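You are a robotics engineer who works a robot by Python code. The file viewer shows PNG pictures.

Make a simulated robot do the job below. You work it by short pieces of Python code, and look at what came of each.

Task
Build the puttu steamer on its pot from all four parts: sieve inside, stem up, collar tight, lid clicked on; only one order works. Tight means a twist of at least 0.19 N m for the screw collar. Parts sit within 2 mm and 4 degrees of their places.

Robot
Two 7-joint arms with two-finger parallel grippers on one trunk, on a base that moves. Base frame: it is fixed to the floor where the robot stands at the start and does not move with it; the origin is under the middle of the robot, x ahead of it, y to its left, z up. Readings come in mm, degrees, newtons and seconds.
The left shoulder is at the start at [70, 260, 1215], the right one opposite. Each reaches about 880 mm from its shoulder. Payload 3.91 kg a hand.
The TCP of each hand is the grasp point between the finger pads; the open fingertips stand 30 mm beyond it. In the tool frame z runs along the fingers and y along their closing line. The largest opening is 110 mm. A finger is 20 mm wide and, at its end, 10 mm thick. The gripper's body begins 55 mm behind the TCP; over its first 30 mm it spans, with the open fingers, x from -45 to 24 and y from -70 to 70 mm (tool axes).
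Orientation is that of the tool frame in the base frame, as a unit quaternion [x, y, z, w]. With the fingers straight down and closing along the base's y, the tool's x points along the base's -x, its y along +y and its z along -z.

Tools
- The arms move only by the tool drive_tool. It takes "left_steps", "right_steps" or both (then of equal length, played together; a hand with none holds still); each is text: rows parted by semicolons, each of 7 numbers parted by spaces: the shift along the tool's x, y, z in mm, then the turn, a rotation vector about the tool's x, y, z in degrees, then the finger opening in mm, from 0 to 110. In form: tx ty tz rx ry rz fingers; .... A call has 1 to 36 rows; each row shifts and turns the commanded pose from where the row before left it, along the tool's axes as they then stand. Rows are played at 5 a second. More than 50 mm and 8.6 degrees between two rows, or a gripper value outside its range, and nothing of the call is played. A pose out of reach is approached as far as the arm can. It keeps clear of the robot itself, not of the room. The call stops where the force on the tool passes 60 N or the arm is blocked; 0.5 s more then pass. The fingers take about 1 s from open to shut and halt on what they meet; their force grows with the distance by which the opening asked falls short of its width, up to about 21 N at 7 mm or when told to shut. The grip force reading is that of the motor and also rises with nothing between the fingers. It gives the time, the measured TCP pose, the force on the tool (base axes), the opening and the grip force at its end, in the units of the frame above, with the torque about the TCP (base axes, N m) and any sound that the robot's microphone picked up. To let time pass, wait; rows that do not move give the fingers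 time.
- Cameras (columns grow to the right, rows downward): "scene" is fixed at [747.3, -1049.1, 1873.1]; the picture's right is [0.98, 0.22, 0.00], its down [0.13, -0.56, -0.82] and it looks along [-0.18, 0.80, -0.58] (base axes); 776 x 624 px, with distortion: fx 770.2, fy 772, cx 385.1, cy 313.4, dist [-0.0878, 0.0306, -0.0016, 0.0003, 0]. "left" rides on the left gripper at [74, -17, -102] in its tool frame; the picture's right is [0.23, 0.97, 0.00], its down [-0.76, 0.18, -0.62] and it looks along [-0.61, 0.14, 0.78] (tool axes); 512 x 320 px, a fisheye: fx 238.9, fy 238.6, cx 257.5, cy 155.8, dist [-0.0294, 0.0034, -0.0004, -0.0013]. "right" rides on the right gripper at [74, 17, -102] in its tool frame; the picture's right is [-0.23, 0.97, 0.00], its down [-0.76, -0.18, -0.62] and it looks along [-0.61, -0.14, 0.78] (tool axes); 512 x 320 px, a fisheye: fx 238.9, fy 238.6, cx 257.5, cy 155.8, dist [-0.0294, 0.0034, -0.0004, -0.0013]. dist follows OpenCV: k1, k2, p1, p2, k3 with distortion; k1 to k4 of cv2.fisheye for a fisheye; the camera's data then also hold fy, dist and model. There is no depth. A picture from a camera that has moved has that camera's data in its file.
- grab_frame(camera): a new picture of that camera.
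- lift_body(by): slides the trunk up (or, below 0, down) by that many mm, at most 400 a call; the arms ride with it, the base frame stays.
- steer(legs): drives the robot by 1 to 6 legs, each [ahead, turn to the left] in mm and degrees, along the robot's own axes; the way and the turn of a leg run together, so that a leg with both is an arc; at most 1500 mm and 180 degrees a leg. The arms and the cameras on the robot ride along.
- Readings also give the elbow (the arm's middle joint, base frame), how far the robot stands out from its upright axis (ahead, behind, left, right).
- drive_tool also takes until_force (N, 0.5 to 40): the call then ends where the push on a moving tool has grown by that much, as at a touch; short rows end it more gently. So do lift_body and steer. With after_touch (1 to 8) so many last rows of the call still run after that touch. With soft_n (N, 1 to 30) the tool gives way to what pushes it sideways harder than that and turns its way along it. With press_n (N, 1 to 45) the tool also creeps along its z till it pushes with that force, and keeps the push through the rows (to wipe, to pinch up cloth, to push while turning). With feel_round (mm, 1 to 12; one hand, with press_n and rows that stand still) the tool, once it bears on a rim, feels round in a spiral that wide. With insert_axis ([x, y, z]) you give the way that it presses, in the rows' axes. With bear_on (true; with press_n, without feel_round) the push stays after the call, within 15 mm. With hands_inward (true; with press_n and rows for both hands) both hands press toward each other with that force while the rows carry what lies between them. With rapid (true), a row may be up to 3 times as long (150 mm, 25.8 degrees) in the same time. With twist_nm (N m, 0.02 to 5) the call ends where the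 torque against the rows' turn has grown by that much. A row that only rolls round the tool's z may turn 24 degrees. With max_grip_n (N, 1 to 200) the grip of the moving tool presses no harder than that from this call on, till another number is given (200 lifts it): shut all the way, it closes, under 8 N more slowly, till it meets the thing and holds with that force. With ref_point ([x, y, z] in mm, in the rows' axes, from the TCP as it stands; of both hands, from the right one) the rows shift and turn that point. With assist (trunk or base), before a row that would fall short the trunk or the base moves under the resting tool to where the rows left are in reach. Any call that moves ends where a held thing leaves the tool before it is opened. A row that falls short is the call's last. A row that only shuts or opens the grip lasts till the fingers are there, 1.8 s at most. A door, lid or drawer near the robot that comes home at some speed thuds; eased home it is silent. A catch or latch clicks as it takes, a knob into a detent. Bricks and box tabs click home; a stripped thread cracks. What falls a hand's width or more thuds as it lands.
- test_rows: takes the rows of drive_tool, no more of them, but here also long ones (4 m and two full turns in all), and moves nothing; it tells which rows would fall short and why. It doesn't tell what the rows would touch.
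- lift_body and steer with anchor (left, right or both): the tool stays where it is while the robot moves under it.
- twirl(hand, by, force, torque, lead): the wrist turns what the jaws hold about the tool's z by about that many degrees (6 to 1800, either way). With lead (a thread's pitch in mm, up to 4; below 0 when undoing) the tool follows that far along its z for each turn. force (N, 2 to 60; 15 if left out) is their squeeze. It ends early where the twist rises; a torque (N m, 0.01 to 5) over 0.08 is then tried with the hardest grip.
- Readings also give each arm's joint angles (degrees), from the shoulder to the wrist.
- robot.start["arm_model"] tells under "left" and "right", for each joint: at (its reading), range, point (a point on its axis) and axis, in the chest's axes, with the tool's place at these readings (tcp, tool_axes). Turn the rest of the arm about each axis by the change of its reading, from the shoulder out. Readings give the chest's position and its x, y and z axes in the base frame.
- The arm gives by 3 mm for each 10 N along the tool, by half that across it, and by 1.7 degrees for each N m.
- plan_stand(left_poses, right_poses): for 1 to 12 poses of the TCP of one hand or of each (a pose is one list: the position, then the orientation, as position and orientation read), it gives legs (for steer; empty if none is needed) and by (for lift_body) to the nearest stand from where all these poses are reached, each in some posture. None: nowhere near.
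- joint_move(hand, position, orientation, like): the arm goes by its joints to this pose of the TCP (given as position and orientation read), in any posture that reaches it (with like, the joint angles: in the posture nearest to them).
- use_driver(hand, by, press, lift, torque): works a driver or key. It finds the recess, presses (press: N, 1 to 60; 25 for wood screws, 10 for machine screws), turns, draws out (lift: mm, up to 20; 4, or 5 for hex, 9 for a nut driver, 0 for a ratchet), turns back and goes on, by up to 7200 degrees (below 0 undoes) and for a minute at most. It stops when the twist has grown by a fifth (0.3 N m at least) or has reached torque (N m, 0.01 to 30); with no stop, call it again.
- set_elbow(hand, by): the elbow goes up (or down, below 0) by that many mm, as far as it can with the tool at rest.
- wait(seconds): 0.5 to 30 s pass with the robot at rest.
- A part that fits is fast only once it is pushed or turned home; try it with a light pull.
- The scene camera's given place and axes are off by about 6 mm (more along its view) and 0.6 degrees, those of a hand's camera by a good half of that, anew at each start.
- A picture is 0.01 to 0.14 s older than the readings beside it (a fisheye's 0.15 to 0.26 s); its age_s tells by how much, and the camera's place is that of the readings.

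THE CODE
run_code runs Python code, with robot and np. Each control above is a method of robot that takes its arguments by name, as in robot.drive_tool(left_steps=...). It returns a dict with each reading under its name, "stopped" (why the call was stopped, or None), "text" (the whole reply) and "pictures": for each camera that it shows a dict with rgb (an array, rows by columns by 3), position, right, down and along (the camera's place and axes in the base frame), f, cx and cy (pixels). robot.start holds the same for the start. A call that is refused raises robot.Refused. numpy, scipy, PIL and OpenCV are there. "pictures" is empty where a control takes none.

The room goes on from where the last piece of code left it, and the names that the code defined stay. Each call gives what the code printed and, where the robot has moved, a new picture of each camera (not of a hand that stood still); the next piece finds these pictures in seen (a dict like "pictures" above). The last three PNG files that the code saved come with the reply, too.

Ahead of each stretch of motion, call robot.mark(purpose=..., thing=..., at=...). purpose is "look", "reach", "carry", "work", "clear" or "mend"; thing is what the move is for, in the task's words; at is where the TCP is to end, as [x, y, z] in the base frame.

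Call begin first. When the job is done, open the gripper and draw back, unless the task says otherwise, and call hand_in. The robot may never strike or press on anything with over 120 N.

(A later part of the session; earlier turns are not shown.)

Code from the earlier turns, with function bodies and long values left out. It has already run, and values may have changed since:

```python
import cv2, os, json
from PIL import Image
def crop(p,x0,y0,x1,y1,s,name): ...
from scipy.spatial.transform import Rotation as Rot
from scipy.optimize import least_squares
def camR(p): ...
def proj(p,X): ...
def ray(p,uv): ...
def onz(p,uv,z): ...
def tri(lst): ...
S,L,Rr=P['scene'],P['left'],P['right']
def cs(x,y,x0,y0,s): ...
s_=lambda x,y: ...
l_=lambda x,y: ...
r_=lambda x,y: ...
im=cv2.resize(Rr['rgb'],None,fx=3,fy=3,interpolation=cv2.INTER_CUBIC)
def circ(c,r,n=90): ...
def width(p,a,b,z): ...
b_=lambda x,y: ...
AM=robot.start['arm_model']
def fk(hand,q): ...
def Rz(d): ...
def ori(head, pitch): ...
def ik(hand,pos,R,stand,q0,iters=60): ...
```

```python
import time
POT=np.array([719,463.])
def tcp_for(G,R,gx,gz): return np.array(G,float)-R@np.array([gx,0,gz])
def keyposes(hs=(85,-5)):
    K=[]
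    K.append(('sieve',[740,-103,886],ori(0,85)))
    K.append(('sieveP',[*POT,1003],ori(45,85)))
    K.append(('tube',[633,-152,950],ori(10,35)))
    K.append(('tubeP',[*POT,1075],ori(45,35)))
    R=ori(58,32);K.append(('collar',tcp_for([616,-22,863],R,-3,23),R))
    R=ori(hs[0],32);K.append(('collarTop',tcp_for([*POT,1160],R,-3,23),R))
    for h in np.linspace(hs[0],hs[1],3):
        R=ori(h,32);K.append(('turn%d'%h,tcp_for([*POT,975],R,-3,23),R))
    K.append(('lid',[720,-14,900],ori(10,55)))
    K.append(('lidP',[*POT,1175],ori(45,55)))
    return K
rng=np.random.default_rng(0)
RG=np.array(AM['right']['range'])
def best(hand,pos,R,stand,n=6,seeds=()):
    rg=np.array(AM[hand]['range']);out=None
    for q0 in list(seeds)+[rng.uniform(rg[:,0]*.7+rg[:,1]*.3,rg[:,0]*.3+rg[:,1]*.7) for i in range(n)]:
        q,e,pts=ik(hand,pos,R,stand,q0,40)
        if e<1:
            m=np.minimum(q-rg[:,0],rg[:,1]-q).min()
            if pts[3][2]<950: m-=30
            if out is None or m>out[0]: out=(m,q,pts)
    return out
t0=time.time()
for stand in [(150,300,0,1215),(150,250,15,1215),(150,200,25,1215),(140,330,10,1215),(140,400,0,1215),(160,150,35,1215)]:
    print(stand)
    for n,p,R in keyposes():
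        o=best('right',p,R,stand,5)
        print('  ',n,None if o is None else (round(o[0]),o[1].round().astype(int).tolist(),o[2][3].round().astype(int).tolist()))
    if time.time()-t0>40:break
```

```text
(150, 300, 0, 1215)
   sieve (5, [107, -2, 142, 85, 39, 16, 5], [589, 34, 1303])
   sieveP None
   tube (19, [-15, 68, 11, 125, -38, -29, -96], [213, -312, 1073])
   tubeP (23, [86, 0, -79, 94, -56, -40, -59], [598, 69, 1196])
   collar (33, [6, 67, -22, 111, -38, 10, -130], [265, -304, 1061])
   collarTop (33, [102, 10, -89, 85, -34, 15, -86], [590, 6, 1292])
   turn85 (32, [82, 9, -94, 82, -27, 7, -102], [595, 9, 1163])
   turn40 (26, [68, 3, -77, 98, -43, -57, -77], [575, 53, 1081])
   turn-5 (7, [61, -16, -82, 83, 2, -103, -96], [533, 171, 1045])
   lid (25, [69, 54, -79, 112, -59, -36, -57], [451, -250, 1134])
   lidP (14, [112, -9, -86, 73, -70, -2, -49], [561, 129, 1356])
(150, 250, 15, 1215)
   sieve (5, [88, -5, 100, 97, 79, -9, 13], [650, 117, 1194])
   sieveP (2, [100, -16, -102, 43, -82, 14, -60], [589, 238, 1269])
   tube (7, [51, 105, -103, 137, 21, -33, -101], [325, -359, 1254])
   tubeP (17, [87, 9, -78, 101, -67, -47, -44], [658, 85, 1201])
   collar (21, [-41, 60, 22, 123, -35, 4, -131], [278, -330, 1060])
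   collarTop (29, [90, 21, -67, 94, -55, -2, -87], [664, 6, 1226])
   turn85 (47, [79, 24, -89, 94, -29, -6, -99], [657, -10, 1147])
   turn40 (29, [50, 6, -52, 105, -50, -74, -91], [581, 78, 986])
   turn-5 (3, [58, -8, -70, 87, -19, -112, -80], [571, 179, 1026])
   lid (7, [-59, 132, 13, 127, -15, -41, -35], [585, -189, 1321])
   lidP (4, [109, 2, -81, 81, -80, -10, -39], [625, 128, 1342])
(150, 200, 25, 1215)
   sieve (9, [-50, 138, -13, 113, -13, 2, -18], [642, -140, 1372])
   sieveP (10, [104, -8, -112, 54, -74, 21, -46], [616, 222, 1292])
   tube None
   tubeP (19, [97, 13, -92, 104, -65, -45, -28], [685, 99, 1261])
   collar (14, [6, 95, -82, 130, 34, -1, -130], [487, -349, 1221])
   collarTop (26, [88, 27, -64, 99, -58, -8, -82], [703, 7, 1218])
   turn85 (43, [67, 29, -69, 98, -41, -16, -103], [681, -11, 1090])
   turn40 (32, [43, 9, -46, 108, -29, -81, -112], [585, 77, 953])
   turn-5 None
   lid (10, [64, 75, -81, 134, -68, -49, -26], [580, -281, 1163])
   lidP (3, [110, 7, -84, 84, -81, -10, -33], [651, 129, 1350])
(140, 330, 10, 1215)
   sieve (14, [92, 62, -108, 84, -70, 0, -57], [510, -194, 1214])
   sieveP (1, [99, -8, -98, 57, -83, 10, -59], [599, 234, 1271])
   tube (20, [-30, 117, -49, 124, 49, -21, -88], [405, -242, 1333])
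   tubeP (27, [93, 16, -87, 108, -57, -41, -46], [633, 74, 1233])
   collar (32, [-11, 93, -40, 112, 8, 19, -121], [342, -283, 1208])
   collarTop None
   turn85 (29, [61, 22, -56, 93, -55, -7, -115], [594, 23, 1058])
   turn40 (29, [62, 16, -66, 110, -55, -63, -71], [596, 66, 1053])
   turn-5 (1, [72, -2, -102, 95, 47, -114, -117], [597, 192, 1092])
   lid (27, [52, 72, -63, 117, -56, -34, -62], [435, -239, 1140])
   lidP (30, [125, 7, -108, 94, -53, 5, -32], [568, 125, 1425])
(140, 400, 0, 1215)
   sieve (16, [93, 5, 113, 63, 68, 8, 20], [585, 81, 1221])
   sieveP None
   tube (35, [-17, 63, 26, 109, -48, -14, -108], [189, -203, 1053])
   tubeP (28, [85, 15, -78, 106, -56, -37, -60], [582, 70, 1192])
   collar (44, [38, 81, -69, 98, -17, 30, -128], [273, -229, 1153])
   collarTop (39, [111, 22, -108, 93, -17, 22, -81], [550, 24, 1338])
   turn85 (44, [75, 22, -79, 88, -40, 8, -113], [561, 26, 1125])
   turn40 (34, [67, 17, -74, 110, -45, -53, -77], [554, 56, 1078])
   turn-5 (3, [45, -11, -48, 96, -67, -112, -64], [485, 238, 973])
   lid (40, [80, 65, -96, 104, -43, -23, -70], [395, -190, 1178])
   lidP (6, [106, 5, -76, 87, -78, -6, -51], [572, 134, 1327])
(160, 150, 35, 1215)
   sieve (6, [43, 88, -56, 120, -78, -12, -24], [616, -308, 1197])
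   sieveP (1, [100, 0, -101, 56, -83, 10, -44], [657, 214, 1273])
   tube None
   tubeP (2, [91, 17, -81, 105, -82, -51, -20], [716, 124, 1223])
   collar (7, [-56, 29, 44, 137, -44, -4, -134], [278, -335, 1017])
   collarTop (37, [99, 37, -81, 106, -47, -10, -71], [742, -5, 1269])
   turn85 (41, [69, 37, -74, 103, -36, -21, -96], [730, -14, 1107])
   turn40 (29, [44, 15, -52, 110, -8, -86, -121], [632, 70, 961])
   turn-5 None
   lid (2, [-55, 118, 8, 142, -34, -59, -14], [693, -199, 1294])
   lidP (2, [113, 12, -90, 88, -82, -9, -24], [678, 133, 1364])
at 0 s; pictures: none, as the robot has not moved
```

```python
def keyposes2():
    K=[]
    K.append(('sieve',[740,-103,886],ori(25,90)))
    K.append(('sieveP',[*POT,1003],ori(45,90)))
    K.append(('sievePhi',[*POT,1060],ori(45,90)))
    K.append(('tube',[633,-152,950],ori(0,35)))
    R=ori(58,32);K.append(('collar',tcp_for([616,-22,863],R,-3,23),R))
    for h in (105,15):
        R=ori(h,32);K.append(('turn%d'%h,tcp_for([*POT,975],R,-3,23),R))
    K.append(('lidP',[*POT,1175],ori(45,50)))
    return K
t0=time.time()
for stand in [(150,350,8,1215),(150,350,8,1315),(150,350,8,1400),(150,400,5,1315),(150,330,15,1315)]:
    print(stand)
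    for n,p,R in keyposes2():
        o=best('right',p,R,stand,8,seeds=[[80,20,-80,90,-50,0,-60],[100,30,-110,70,-60,20,-60]])
        print('  ',n,None if o is None else (round(o[0]),o[1].round().astype(int).tolist(),o[2][3].round().astype(int).tolist()))
    if time.time()-t0>45:break
def q_(R): return Rot.from_matrix(R).as_quat().tolist()
print(robot.plan_stand(right_poses=[list(map(float,p))+q_(R) for n,p,R in keyposes2()]))
```

```text
(150, 350, 8, 1215)
   sieve (19, [101, 56, -125, 79, -65, 11, -83], [528, -161, 1242])
   sieveP (9, [106, -12, -113, 59, -75, 26, -56], [590, 259, 1301])
   sievePhi (9, [116, -14, -123, 62, -66, 40, -50], [567, 263, 1360])
   tube (18, [-23, 113, -47, 126, 40, -31, -85], [374, -242, 1323])
   collar (34, [6, 92, -54, 110, 4, 22, -123], [328, -270, 1202])
   turn105 (46, [85, 23, -96, 81, -31, 30, -116], [627, 35, 1178])
   turn15 (19, [54, 8, -73, 111, 0, -96, -111], [566, 120, 997])
   lidP (22, [117, 11, -95, 99, -62, -6, -34], [595, 108, 1385])
(150, 350, 8, 1315)
   sieve (23, [81, 53, -112, 69, -61, 5, -89], [537, -147, 1264])
   sieveP (10, [95, -13, -116, 56, -70, 19, -56], [598, 265, 1333])
   sievePhi (11, [101, -12, -114, 58, -73, 23, -55], [596, 260, 1372])
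   tube (29, [5, 91, -67, 115, 30, -28, -97], [322, -271, 1291])
   collar (45, [32, 79, -91, 96, 12, 25, -127], [359, -253, 1230])
   turn105 (42, [74, 19, -95, 72, -32, 30, -128], [617, 56, 1211])
   turn15 (30, [58, 9, -100, 101, 35, -85, -119], [573, 118, 1108])
   lidP (27, [107, 11, -100, 103, -57, -18, -36], [620, 112, 1421])
(150, 350, 8, 1400)
   sieve (28, [66, 47, -103, 53, -56, 4, -98], [542, -116, 1280])
   sieveP (7, [81, -16, -109, 40, -73, 7, -69], [584, 280, 1334])
   sievePhi (9, [92, -14, -118, 53, -68, 18, -57], [596, 269, 1397])
   tube (42, [24, 79, -93, 102, 38, -25, -98], [346, -255, 1307])
   collar (45, [25, 68, -90, 79, 18, 30, -127], [375, -223, 1245])
   turn105 (37, [67, 14, -100, 59, -27, 35, -134], [604, 87, 1252])
   turn15 (30, [52, 7, -105, 89, 38, -75, -117], [547, 126, 1158])
   lidP (33, [98, 11, -104, 102, -51, -27, -41], [632, 115, 1443])
(150, 400, 5, 1315)
   sieve (22, [79, 50, -110, 56, -62, 9, -100], [526, -98, 1254])
   sieveP (14, [96, -9, -115, 63, -69, 17, -56], [602, 265, 1339])
   sievePhi (12, [102, -8, -113, 66, -72, 20, -55], [599, 260, 1378])
   tube (37, [-25, 44, 32, 107, -39, -23, -122], [180, -135, 1068])
   collar (45, [35, 78, -90, 87, 8, 33, -127], [337, -210, 1226])
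   turn105 (41, [75, 21, -96, 72, -34, 33, -131], [601, 71, 1215])
   turn15 (33, [56, 12, -100, 105, 45, -82, -131], [553, 123, 1099])
   lidP (33, [110, 14, -104, 107, -51, -16, -38], [601, 114, 1436])
(150, 330, 15, 1315)
   sieve (26, [82, 64, -114, 79, -58, 2, -84], [551, -171, 1275])
   sieveP (14, [95, -5, -114, 64, -70, 15, -50], [631, 251, 1336])
   sievePhi (10, [101, -4, -112, 67, -74, 19, -49], [629, 246, 1376])
   tube (26, [-3, 94, -75, 118, 48, -30, -99], [391, -268, 1312])
   collar (45, [30, 84, -102, 99, 28, 21, -124], [411, -255, 1250])
   turn105 (49, [74, 28, -98, 80, -26, 25, -123], [647, 38, 1216])
   turn15 (24, [55, 13, -81, 104, -38, -91, -61], [601, 124, 1106])
   lidP (24, [108, 16, -101, 108, -60, -21, -29], [648, 117, 1425])
{'stopped': None, 'text': 'legs: [[0.0, 68.2], [403.9, 0.0], [0.0, -53.2]]\nby: 0.0', 'legs': [[0.0, 68.2], [403.9, 0.0], [0.0, -53.2]], 'by': 0.0, 'pictures': {}}
at 0 s; pictures: scene
```

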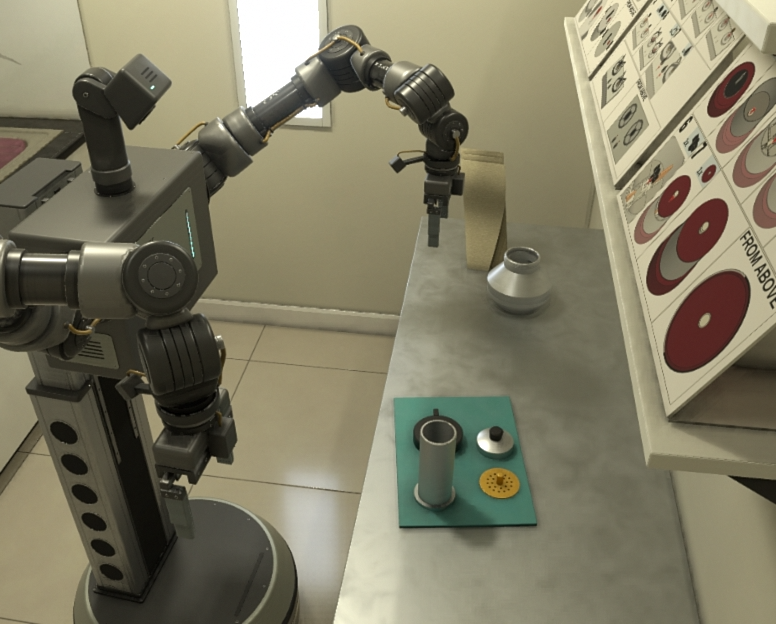

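```python
from scipy.spatial.transform import Slerp, RotationSpline
from scipy.interpolate import PchipInterpolator, CubicSpline
ST=dict(robot.start)
def avg_frame(cam,n=6):
    fr=[robot.grab_frame(camera=cam) for i in range(n)]
    ps=[f['pictures'][cam] for f in fr]
    p=dict(ps[-1]);p['rgb']=np.mean([x['rgb'].astype(float) for x in ps],0).round().astype(np.uint8)
    return p
VIEWS={}
def snap(name,cams,n=5):
    for c in cams:
        p=avg_frame(c,n)
        if c!='scene':
            p['tcp'],p['tR']=pose(c)
        VIEWS[name+'_'+c]=p
def pose(h): return np.array(ST[h+'_position'],float),Rot.from_quat(ST[h+'_orientation']).as_matrix()
def upd(r,show=True):
    for k,v in r.items():
        if k not in('pictures',): ST[k]=v
    if show: print(r['text'])
    return r
def rows_from(p,R,path):
    out=[]
    for (p2,R2,g) in path:
        t=R.T@(np.array(p2)-p);rv=np.degrees(Rot.from_matrix(R.T@R2).as_rotvec())
        out.append(' '.join('%.3f'%v for v in [*t,*rv])+' %.1f'%g);p,R=np.array(p2,float),R2
    return '; '.join(out)
def smooth(p,R,g,wps,vmax=42,wmax=8.0,n=None,ease=True):
    # wps: list of (pos,R,grip); one flowing path through them
    Ps=np.array([p]+[w[0] for w in wps],float);Rs=Rot.from_matrix(np.array([R]+[w[1] for w in wps]));G=[g]+[w[2] for w in wps]
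    d=[max(np.linalg.norm(Ps[i+1]-Ps[i])/vmax,np.degrees((Rs[i].inv()*Rs[i+1]).magnitude())/wmax,0.05) for i in range(len(wps))]
    s=np.r_[0,np.cumsum(d)]
    fp=PchipInterpolator(s,Ps) if len(wps)>1 else (lambda u:Ps[0]+np.outer(u/s[-1],Ps[1]-Ps[0]))
    fr=Slerp(s,Rs)
    N=n or int(np.ceil(s[-1]))+(2 if ease else 0)
    while True:
        v=np.ones(N)
        if ease and N>=5: v[[0,-1]]=0.35;v[[1,-2]]=0.75
        elif ease and N>=3: v[[0,-1]]=0.5
        u=np.minimum(np.cumsum(v)/v.sum()*s[-1],s[-1])
        pp=fp(u);rr=fr(u);gg=np.interp(u,s,G)
        a=np.linalg.norm(np.diff(np.vstack([p,pp]),axis=0),axis=1).max()
        al=Rot.concatenate([Rs[0],rr]);b=np.degrees((al[:-1].inv()*al[1:]).magnitude()).max()
        if a<49 and b<8.5:break
        N+=1
    return [(pp[i],rr[i].as_matrix(),gg[i]) for i in range(N)]
snap('s0',['scene','left','right'],6)
pl,Rl=pose('left');pr,RR=pose('right')
pathR=smooth(pr,RR,110,[([365,-410,1170],ori(265,90),70),([330,-340,1150],ori(350,90),40)])
pathL=smooth(pl,Rl,110,[([365,120,1130],ori(147,90),110)],n=len(pathR))
rowsR=rows_from(pr,RR,pathR);rowsL=rows_from(pl,Rl,pathL)
print(len(pathR),len(pathL))
print(robot.test_rows(left_steps=rowsL,right_steps=rowsR))
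```

```text
24 24
{'stopped': None, 'text': 'every row is in reach', 'every row is in reach': '', 'pictures': {}}
at 0 s; pictures: scene
```

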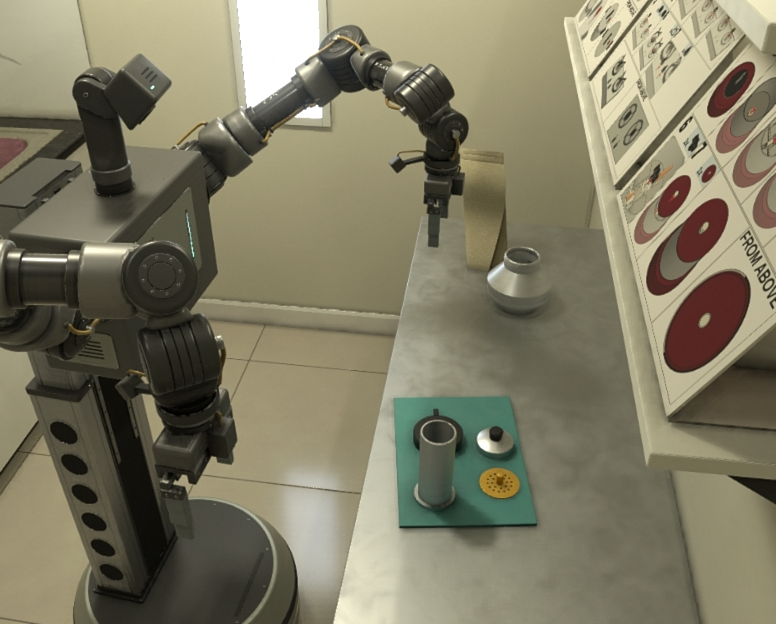

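```python
robot.mark(purpose='reach',thing='sieve (hands drawn in for the drive to the work stand)',at=[330,-340,1240])
upd(robot.drive_tool(left_steps=rowsL,right_steps=rowsR))
snap('s1',['left','right'],4)
upd(robot.lift_body(by=90))
snap('s2',['left','right'],4)
```

```text
time: 5.2
left_position: [364.5, 119.8, 1132.2]
left_orientation: [0.283, 0.959, 0.0, -0.001]
left_contact_force: [0.0, 1.1, -0.2]
left_moment: [0.0, 0.0, 0.0]
left_grip_width: 110.0
left_grip_force: 0.0
left_joint angles: [134.0, 19.5, -104.1, 131.8, -62.1, 31.5, 172.1]
left_elbow: [339.9, 355.7, 1464.9]
right_position: [329.8, -337.4, 1148.8]
right_orientation: [0.996, -0.086, 0.002, 0.002]
right_contact_force: [-0.2, -0.6, 0.0]
right_moment: [0.01, 0.0, -0.02]
right_grip_width: 40.0
right_grip_force: 0.1
right_joint angles: [-12.1, 137.5, 31.0, 141.6, -55.6, 34.9, 1.1]
right_elbow: [156.4, -502.6, 1491.6]
left joints allow a turn about the tool's z of: [340.0, 0.0]
right joints allow a turn about the tool's z of: [170.0, -170.0]
trunk travel left (down, up): [-725.0, 215.0]
robot x, y, heading: [1.4, 2.5, -0.2]
stands out: [426.0, 284.0, 432.0, 583.0]
chest position: [0.9, -0.0, 1215.1]
chest axes: [[1.0, 0.0, -0.0003], [0.0, 1.0, -0.0001], [0.0003, 0.0001, 1.0]]
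time: 7.0
left_position: [364.8, 120.0, 1221.3]
left_orientation: [0.283, 0.959, 0.0, -0.001]
left_contact_force: [0.2, -0.3, 0.3]
left_moment: [0.03, 0.01, -0.01]
left_grip_width: 110.0
left_grip_force: 0.0
left_joint angles: [133.9, 19.5, -104.2, 131.8, -62.1, 31.4, 172.0]
left_elbow: [339.5, 357.5, 1553.5]
right_position: [329.0, -339.0, 1238.5]
right_orientation: [0.996, -0.087, 0.001, 0.001]
right_contact_force: [-0.4, -0.5, 0.1]
right_moment: [-0.01, -0.03, -0.01]
right_grip_width: 40.0
right_grip_force: 0.1
right_joint angles: [-12.4, 137.0, 31.7, 141.6, -56.3, 34.9, 1.2]
right_elbow: [156.9, -503.6, 1580.4]
trunk travel left (down, up): [-815.0, 125.0]
robot x, y, heading: [1.4, 2.5, -0.2]
stands out: [427.0, 284.0, 431.0, 587.0]
chest position: [1.2, 0.2, 1306.1]
chest axes: [[1.0, 0.0, -0.0007], [0.0, 1.0, 0.0003], [0.0007, -0.0003, 1.0]]
at 7 s; pictures: scene, right, left
```

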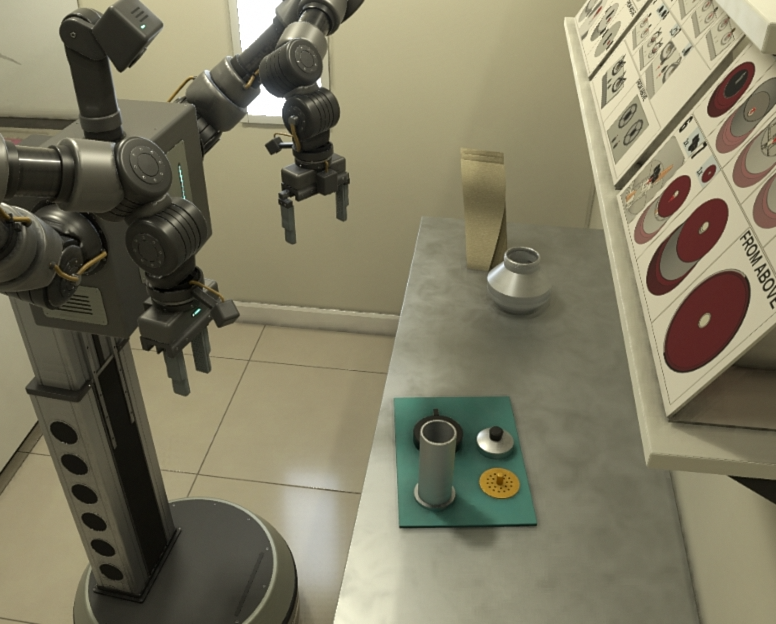

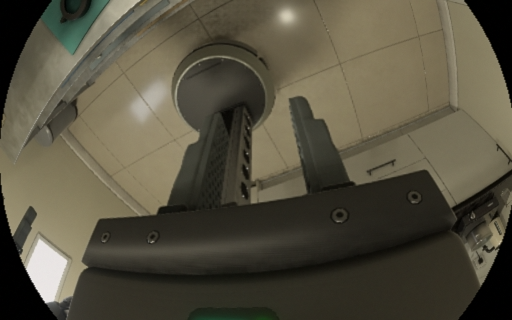

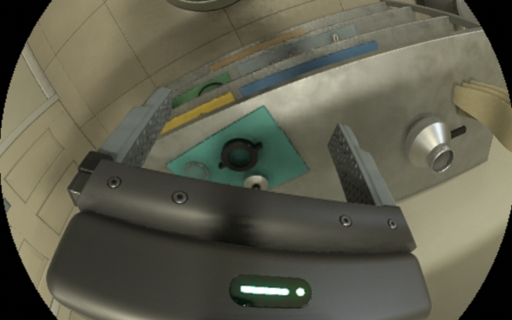

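```python
robot.mark(purpose='reach',thing='sieve (drive to the work stand)',at=[550,118,1240])
upd(robot.steer(legs=[[0,75],[310,0],[98,-61]]))
snap('s3',['left','right','scene'],5)
```

```text
time: 15.4
left_position: [454.3, 589.0, 1220.9]
left_orientation: [0.142, 0.99, 0.0, -0.001]
left_contact_force: [-0.8, -0.2, 0.3]
left_moment: [0.01, -0.04, 0.02]
left_grip_width: 110.0
left_grip_force: 0.0
left_joint angles: [133.9, 19.6, -104.1, 131.8, -62.2, 31.6, 172.0]
left_elbow: [364.1, 810.0, 1556.8]
right_position: [551.4, 139.4, 1239.6]
right_orientation: [0.998, 0.058, 0.002, 0.001]
right_contact_force: [-0.4, -0.1, 0.7]
right_moment: [0.0, 0.02, 0.03]
right_grip_width: 40.0
right_grip_force: 0.1
right_joint angles: [-12.4, 137.1, 31.7, 141.5, -56.3, 35.0, 1.2]
right_elbow: [433.9, -71.3, 1582.3]
trunk travel left (down, up): [-815.0, 125.0]
robot x, y, heading: [139.6, 372.2, 16.6]
stands out: [426.0, 284.0, 431.0, 586.0]
chest position: [139.7, 367.6, 1305.0]
chest axes: [[0.9582, 0.2861, -0.0001], [-0.2861, 0.9582, 0.0005], [0.0002, -0.0005, 1.0]]
at 15 s; pictures: scene, right, left
```

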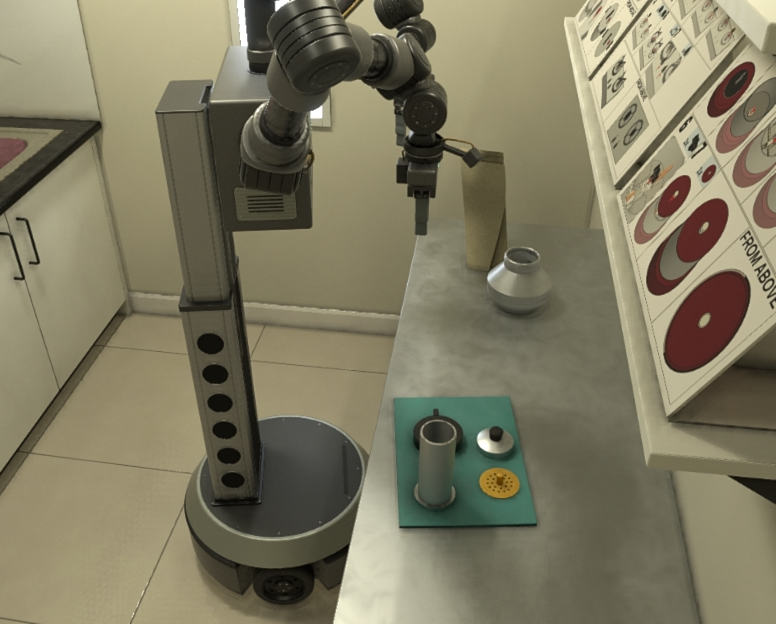

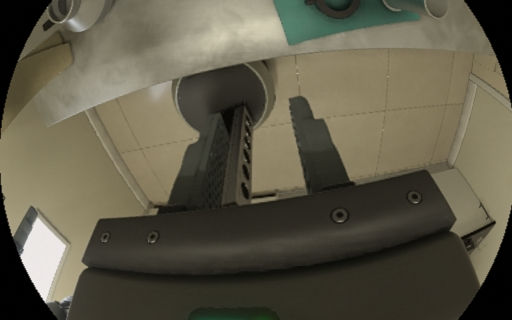

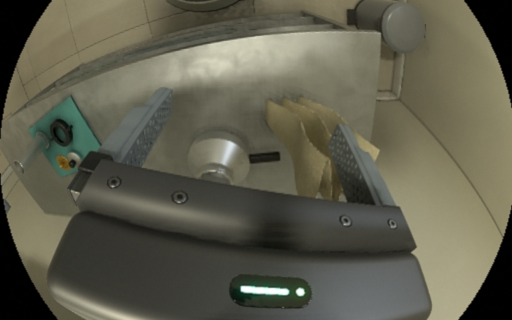

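```python
def go(h,wps,test=True,show=True,start=None,vmax=42,n=None,ease=True,**kw):
    p,R=start or pose(h)
    path=smooth(p,R,CMDG[h],wps,vmax=vmax,n=n,ease=ease)
    rows=rows_from(p,R,path)
    if test:
        t=robot.test_rows(**{h+'_steps':rows})
        if 'every row is in reach' not in t['text']:
            print('NOT RUN',len(path),t['text']);return None
    r=robot.drive_tool(**{h+'_steps':rows},**kw)
    CMDG[h]=wps[-1][2]
    upd(r,False)
    if show: brief(r,h)
    return r
def brief(r,h):
    p,R=pose(h)
    zz=R[:,2];yy=R[:,1]
    print('t',r['time'],'stopped:',r['stopped'],'| pos',p,'head %.1f pitch %.1f ytilt %.2f'%(np.degrees(np.arctan2(yy[0],-yy[1])),np.degrees(np.arctan2(-zz[2],R[2,0])),np.degrees(np.arcsin(yy[2]))))
    print('  F',r[h+'_contact_force'],'M',r[h+'_moment'],'w',r[h+'_grip_width'],'gf',r[h+'_grip_force'],'q',r[h+'_joint angles'],'elbow',r[h+'_elbow'])
    known=('time','left_','right_','trunk travel','robot x','stands out','chest')
    for l in r['text'].split('\n'):
        if not l.startswith(known): print('  >',l)
CMDG={'left':110,'right':40}
robot.mark(purpose='reach',thing='sieve',at=[738,-103,886])
go('right',[([650,0,1120],ori(17,90),40),([736,-103,1045],ori(25,90),40)])
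snap('s4',['right','scene'],5)
crop(VIEWS['s4_right'],0,0,512,320,3,'a.png')
```

```text
t 18.1 stopped: None | pos [ 737.6 -103.4 1043.4] head 25.2 pitch 90.1 ytilt 0.34
  F [-0.5, -0.5, 0.3] M [-0.01, -0.02, 0.0] w 40.0 gf 0.0 q [-43.3, 120.8, 8.3, 88.7, -51.1, 22.5, -77.5] elbow [527.0, -124.8, 1427.8]
  > right joints allow a turn about the tool's z of: [260.0, -120.0]
at 18 s; pictures: scene, right, a.png
```

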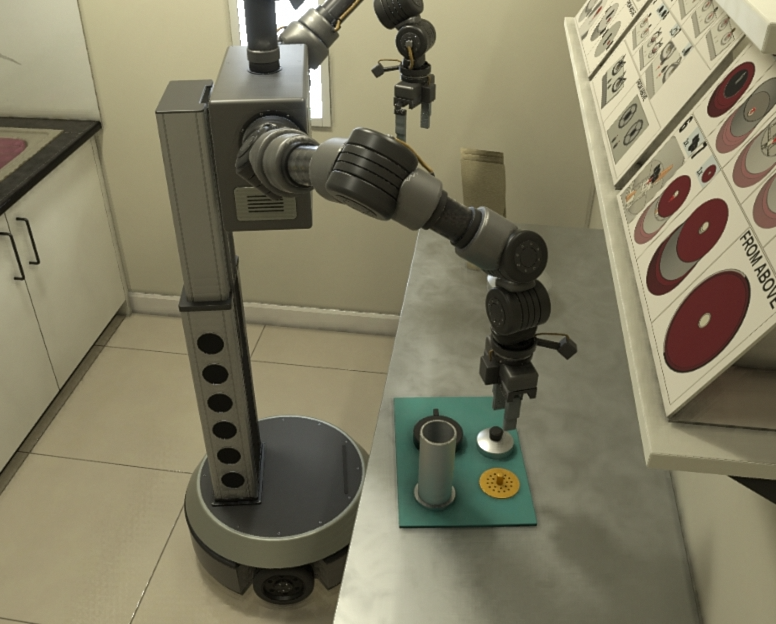

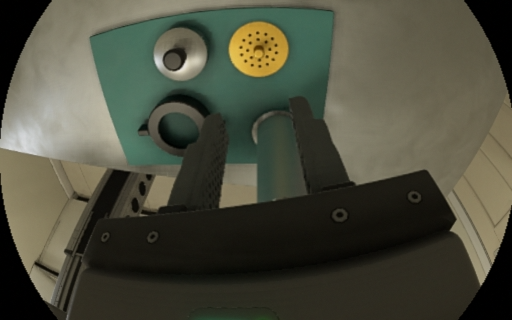

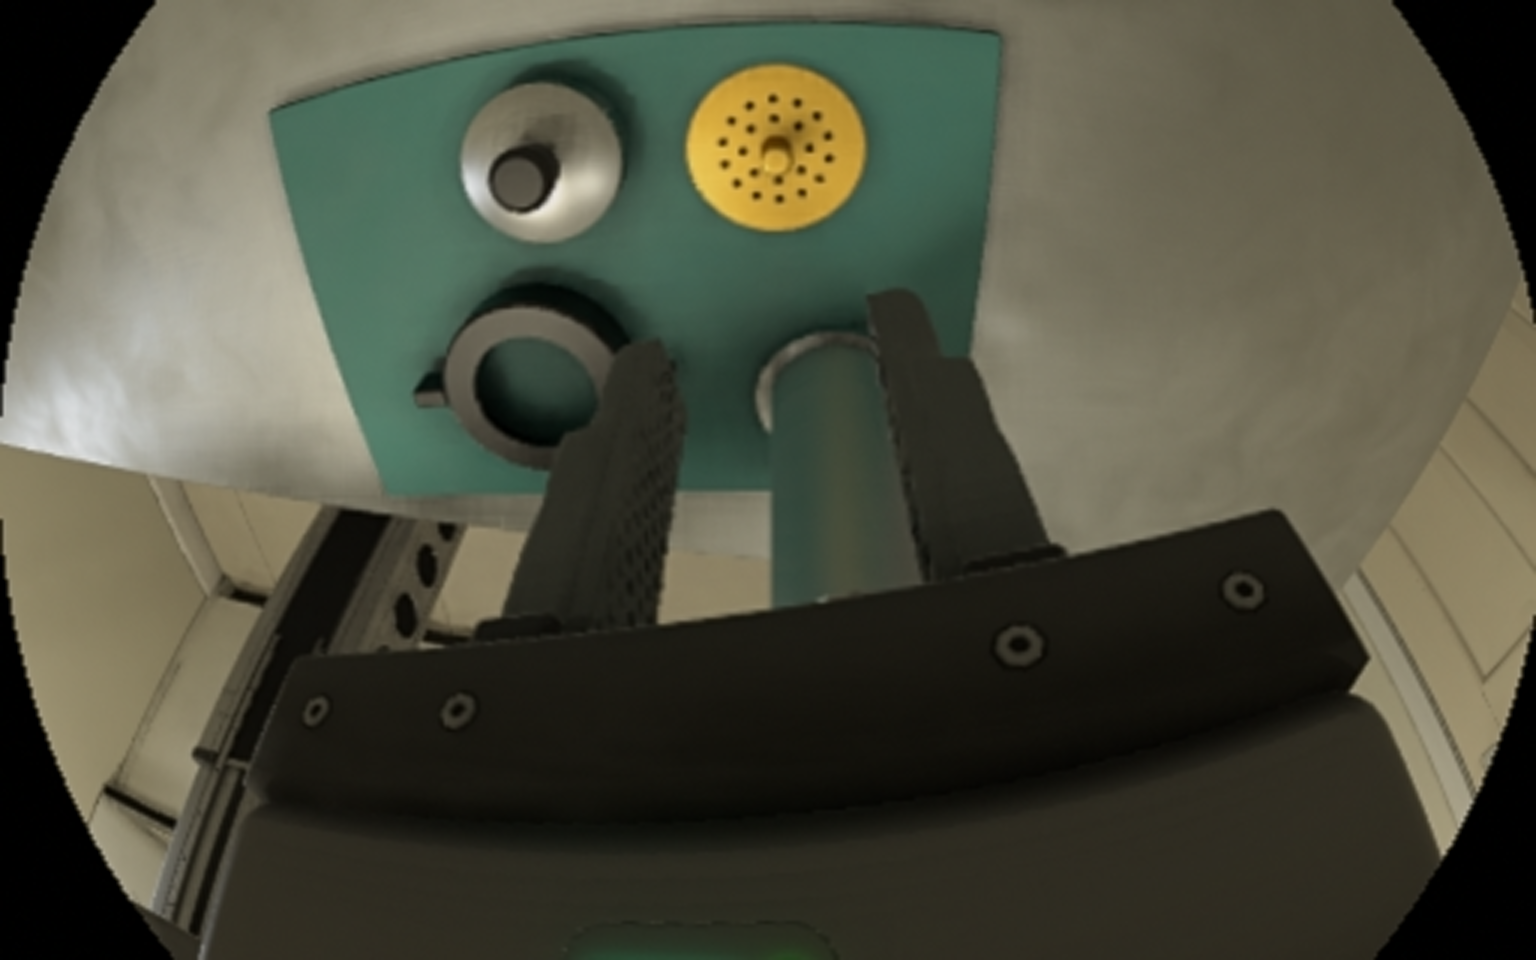

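```python
from scipy.ndimage import map_coordinates, gaussian_filter
def edges(p,c,r,w=3.0,n=120,mask=None,sign=0,chan=None,minG=4,ridge=False):
    im=p['rgb'].astype(float)
    uv=proj(p,circ(c,r,n));t=np.roll(uv,-1,0)-np.roll(uv,1,0);nn=np.c_[t[:,1],-t[:,0]];nn/=np.linalg.norm(nn,axis=1)[:,None]
    if np.sum((uv-uv.mean(0))*nn)<0: nn=-nn
    s=np.arange(-w-1,w+1.01,0.1);out=[]
    for i in range(n):
        if mask is not None and not mask(uv[i],i*360/n):continue
        q=uv[i]+s[:,None]*nn[i]
        if q[:,0].min()<1 or q[:,1].min()<1 or q[:,0].max()>im.shape[1]-2 or q[:,1].max()>im.shape[0]-2: continue
        pr=np.stack([map_coordinates(SPL(p)[k],[q[:,1],q[:,0]],order=3,prefilter=False) for k in range(3)],1)
        g=np.gradient(pr,0.1,axis=0)
        if ridge: m=pr.mean(1)-np.median(pr.mean(1))
        elif chan is not None: m=(g@np.array(chan))*sign
        elif sign: m=g.mean(1)*sign
        else: m=np.linalg.norm(g,axis=1)/1.7
        m=m[10:-10];j=m.argmax()
        if j==0 or j==len(m)-1 or m[j]<minG: continue
        out.append(q[j+10])
    return np.array(out)
from scipy.ndimage import spline_filter
def SPL(p):
    if 'spl' not in p: p['spl']=[spline_filter(gaussian_filter(p['rgb'][...,k].astype(float),0.5)) for k in range(3)]
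    return p['spl']
def cres(p,pts,c,r):
    X=onz(p,pts,c[2]);d=X[:,:2]-np.array(c[:2]);u=d/np.linalg.norm(d,axis=1)[:,None]
    Y=np.c_[np.array(c[:2])+u*r,np.full(len(u),c[2])]
    a=proj(p,Y);T=proj(p,Y+np.c_[-u[:,1],u[:,0],np.zeros(len(u))]*0.1)-a;T/=np.linalg.norm(T,axis=1)[:,None]
    e=pts-a
    return e[:,0]*T[:,1]-e[:,1]*T[:,0]
def fit1(p,c,r,fix='z',it=3,w=4,**kw):
    c=np.array(c,float)
    for k in range(it):
        pts=edges(p,c,r,w=w if k==0 else 2,**kw)
        if fix=='z':
            o=least_squares(lambda v:cres(p,pts,[v[0],v[1],c[2]],v[2]),[c[0],c[1],r],loss='cauchy',f_scale=0.3);c[:2]=o.x[:2];r=o.x[2]
        else:
            o=least_squares(lambda v:cres(p,pts,v,r),c,loss='cauchy',f_scale=0.3);c=o.x
    e=cres(p,pts,c,r);pts=pts[abs(e)<0.7]
    return c,r,pts,np.std(e[abs(e)<0.7])
def show(p,box,s,name,circs=(),pts=(),gain=1):
    x0,y0,x1,y1=box
    im=cv2.resize(np.clip(p['rgb'][y0:y1,x0:x1]*float(gain),0,255).astype(np.uint8),None,fx=s,fy=s,interpolation=cv2.INTER_CUBIC)
    f=lambda uv:((np.array(uv)-[x0,y0]+.5)*s-.5)
    for c,r in circs:
        for q in f(proj(p,circ(c,r,72))): cv2.circle(im,tuple(int(round(v)) for v in q),1,(255,0,0),-1)
    for P_ in pts:
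        for q in f(np.atleast_2d(P_)): cv2.circle(im,tuple(int(round(v)) for v in q),1,(0,255,255),-1)
    Image.fromarray(im).save(name)
V=VIEWS
OBS=[]
for vn in ['s0_scene','s0_left','s3_left','s4_right']:
    p=V[vn]
    c0=[739,-103,854]
    if vn=='s4_right': c0=onz(p,(776/3,148/3),854)[0]
    c,r,pts,sd=fit1(p,c0,35.5,chan=[1,0,-0.6],sign=-1)
    print(vn,c.round(1),round(r,2),len(pts),round(sd,2))
    if vn!='s3_left':OBS.append((vn,'sieve',pts))
p=V['s4_right']
show(p,(130,0,340,170),6,'a.png',pts=[pts])
show(V['s3_left'],(170,110,330,200),8,'b.png')
show(V['s2_left'],(390,90,490,190),8,'c.png')
```

```text
s0_scene [ 737.5 -104.   854. ] 35.21 120 0.09
s0_left [ 745.5 -105.3  854. ] 35.01 120 0.14
s3_left [ 742.9 -106.4  854. ] 34.29 110 0.26
s4_right [ 746.5 -101.7  854. ] 36.36 120 0.1
at 18 s; pictures: a.png, b.png, c.png
```

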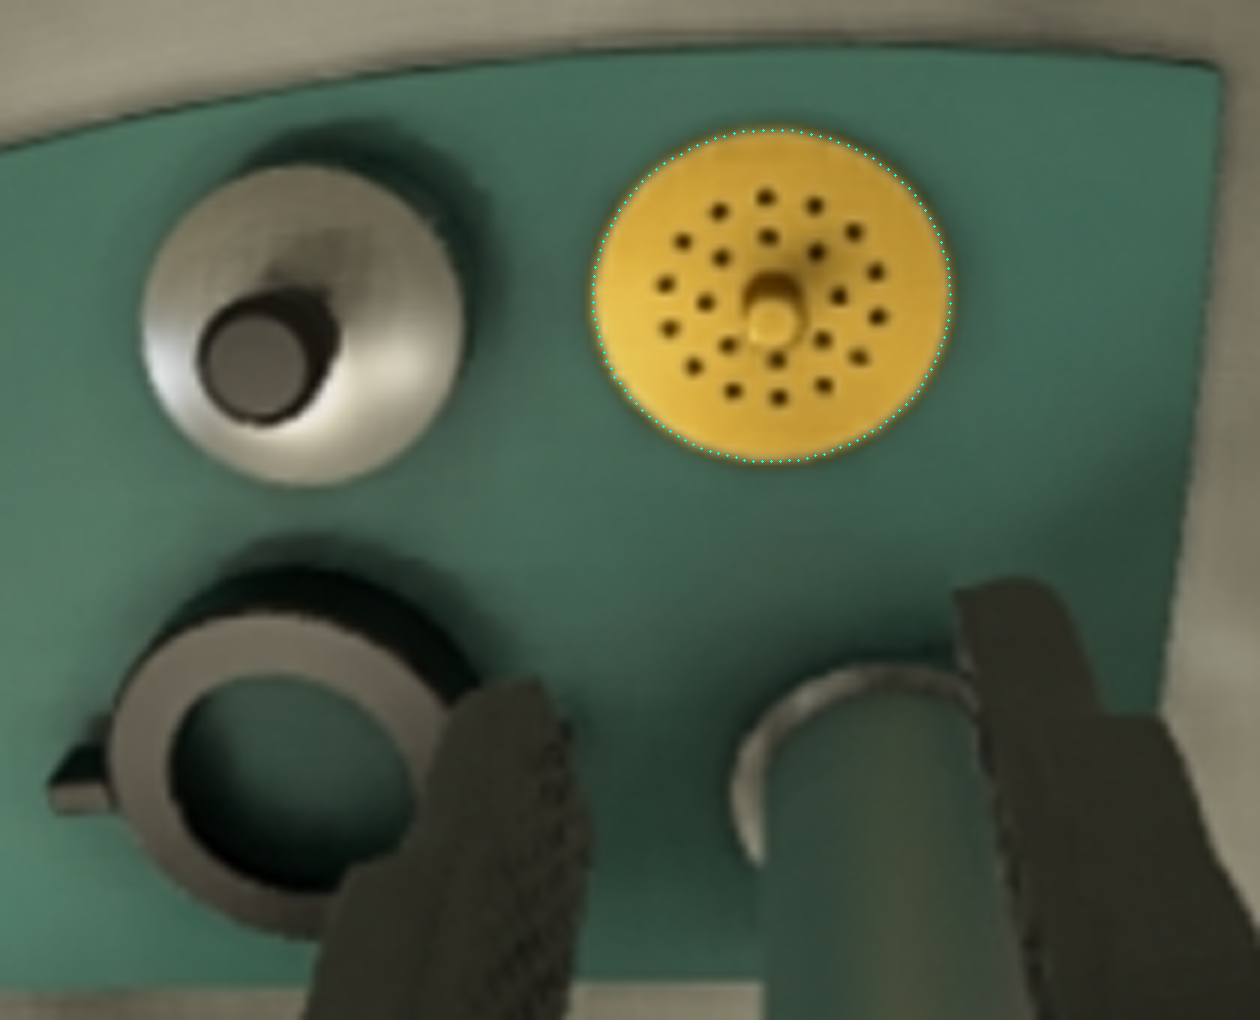

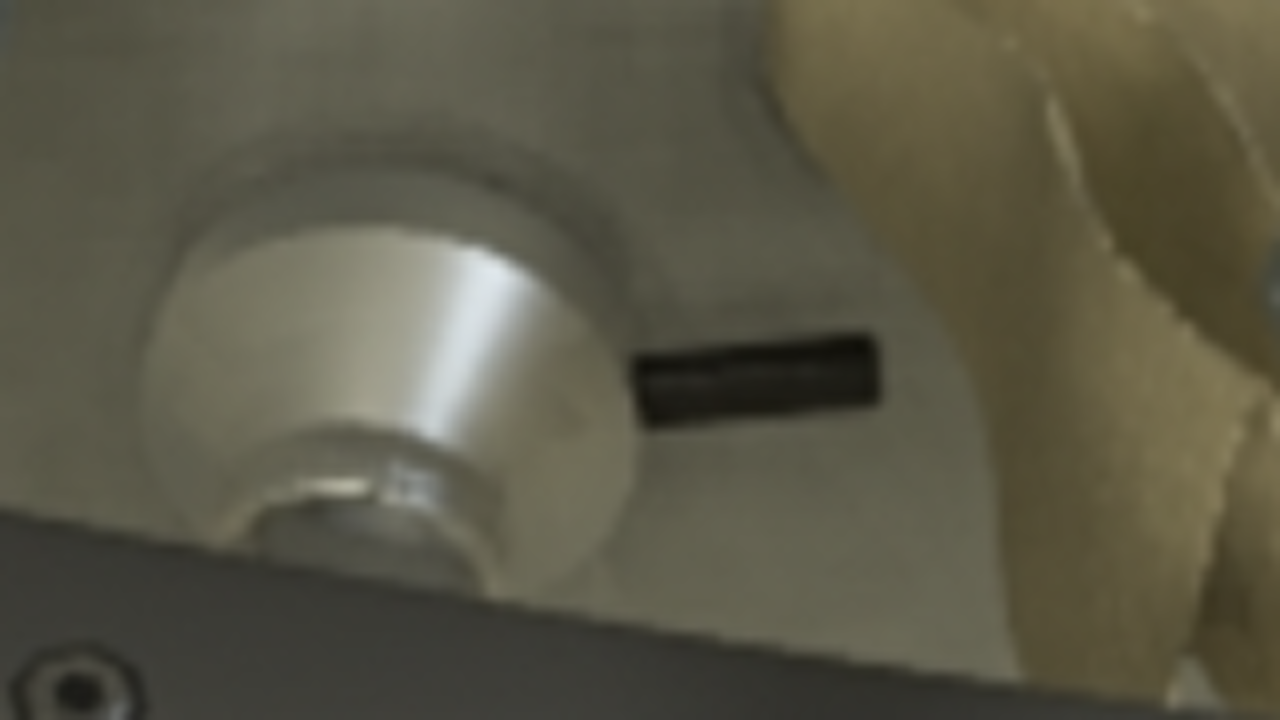

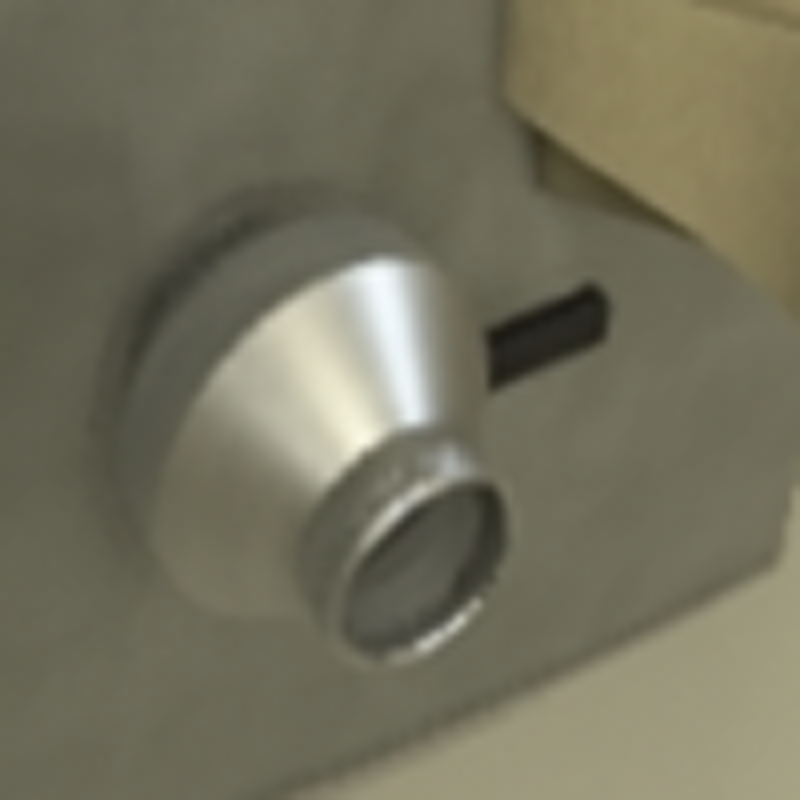

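```python
go('right',[([746,-102,945],ori(25,90),32)])
snap('s5',['right','scene'],5)
crop(VIEWS['s5_right'],0,0,512,320,3,'a.png')
```

```text
t 19.6 stopped: None | pos [745.1 -98.8 946.2] head 24.7 pitch 90.0 ytilt -0.47
  F [-0.6, -0.1, 0.8] M [0.0, 0.0, 0.01] w 32.0 gf 0.0 q [-63.5, 121.9, 14.1, 82.6, -38.3, 19.8, -73.7] elbow [563.8, -109.9, 1368.3]
  > right joints allow a turn about the tool's z of: [250.0, -120.0]
at 20 s; pictures: scene, right, a.png
```

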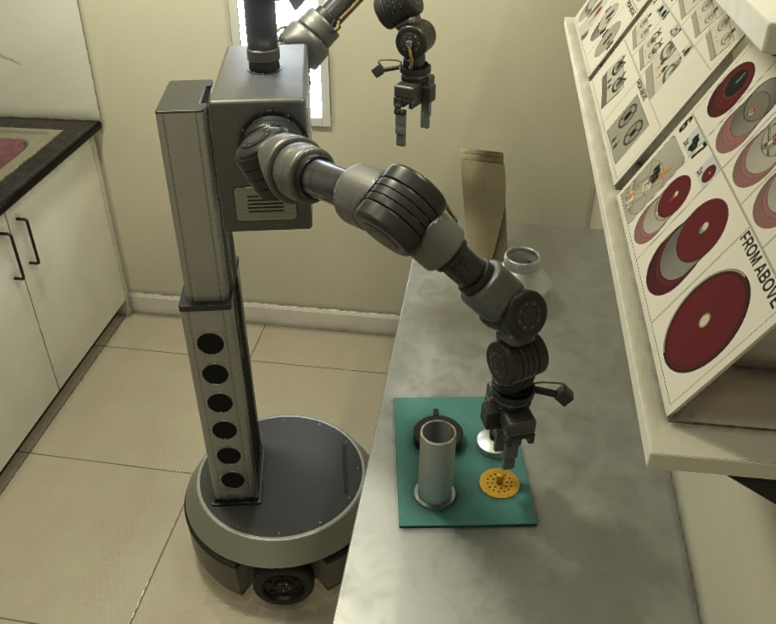

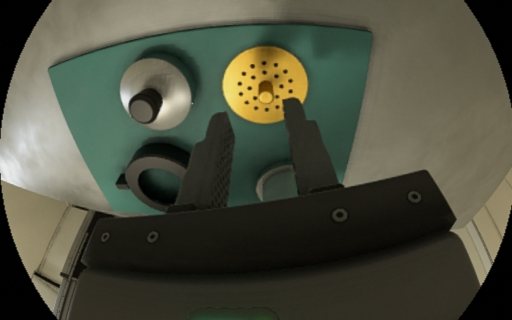

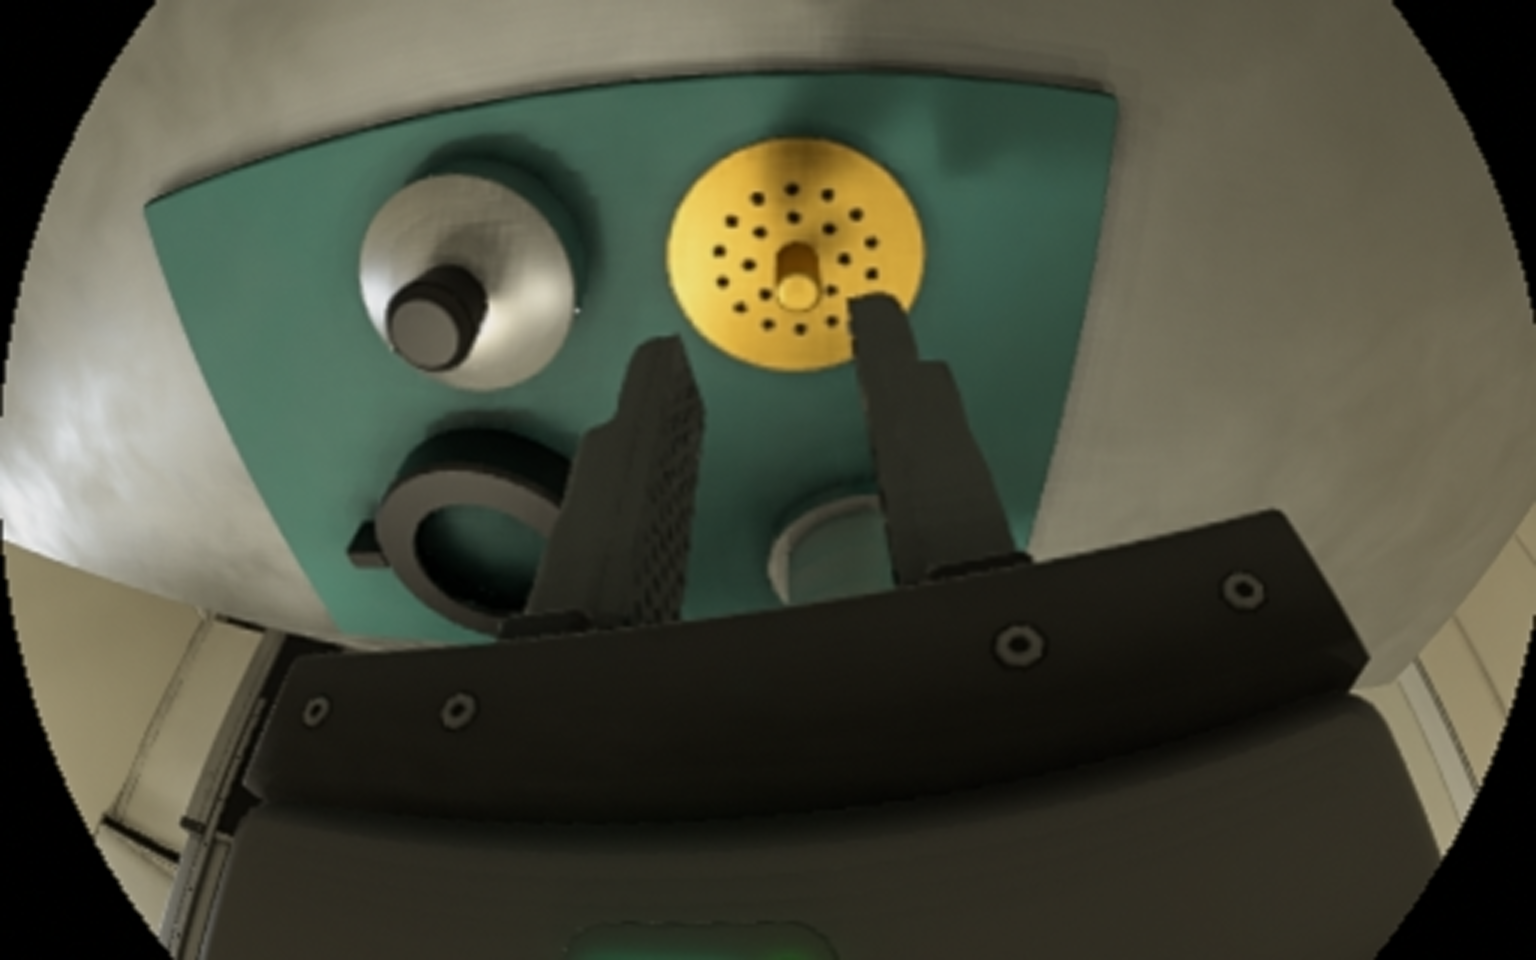

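```python
def tool2w(p,X): return p['tcp']+np.atleast_2d(X)@p['tR'].T
for vn,w,nm in [('s5_right',32,'a.png'),('s4_right',40,'b.png'),('s0_right',110,'c.png')]:
    p=V[vn]
    X=[[x,sg*(w/2+dy),z] for x in(10,-10) for sg in(1,-1) for dy in (0,10) for z in (30,)]+[[10,sg*w/2,z] for sg in (1,-1) for z in (20,10,0,-10,-20,-30)]
    uv=proj(p,tool2w(p,X))
    print(vn,((p['position']-p['tcp'])@p['tR']).round(2))
    show(p,(160,70,360,220) if w<100 else (100,70,450,230),6 if w<100 else 4,nm,pts=[uv],gain=2)
```

```text
s5_right [  75.19   15.83 -102.35]
s4_right [  73.6    16.04 -102.7 ]
s0_right [  73.7   18.7 -102.5]
at 20 s; pictures: a.png, b.png, c.png
```

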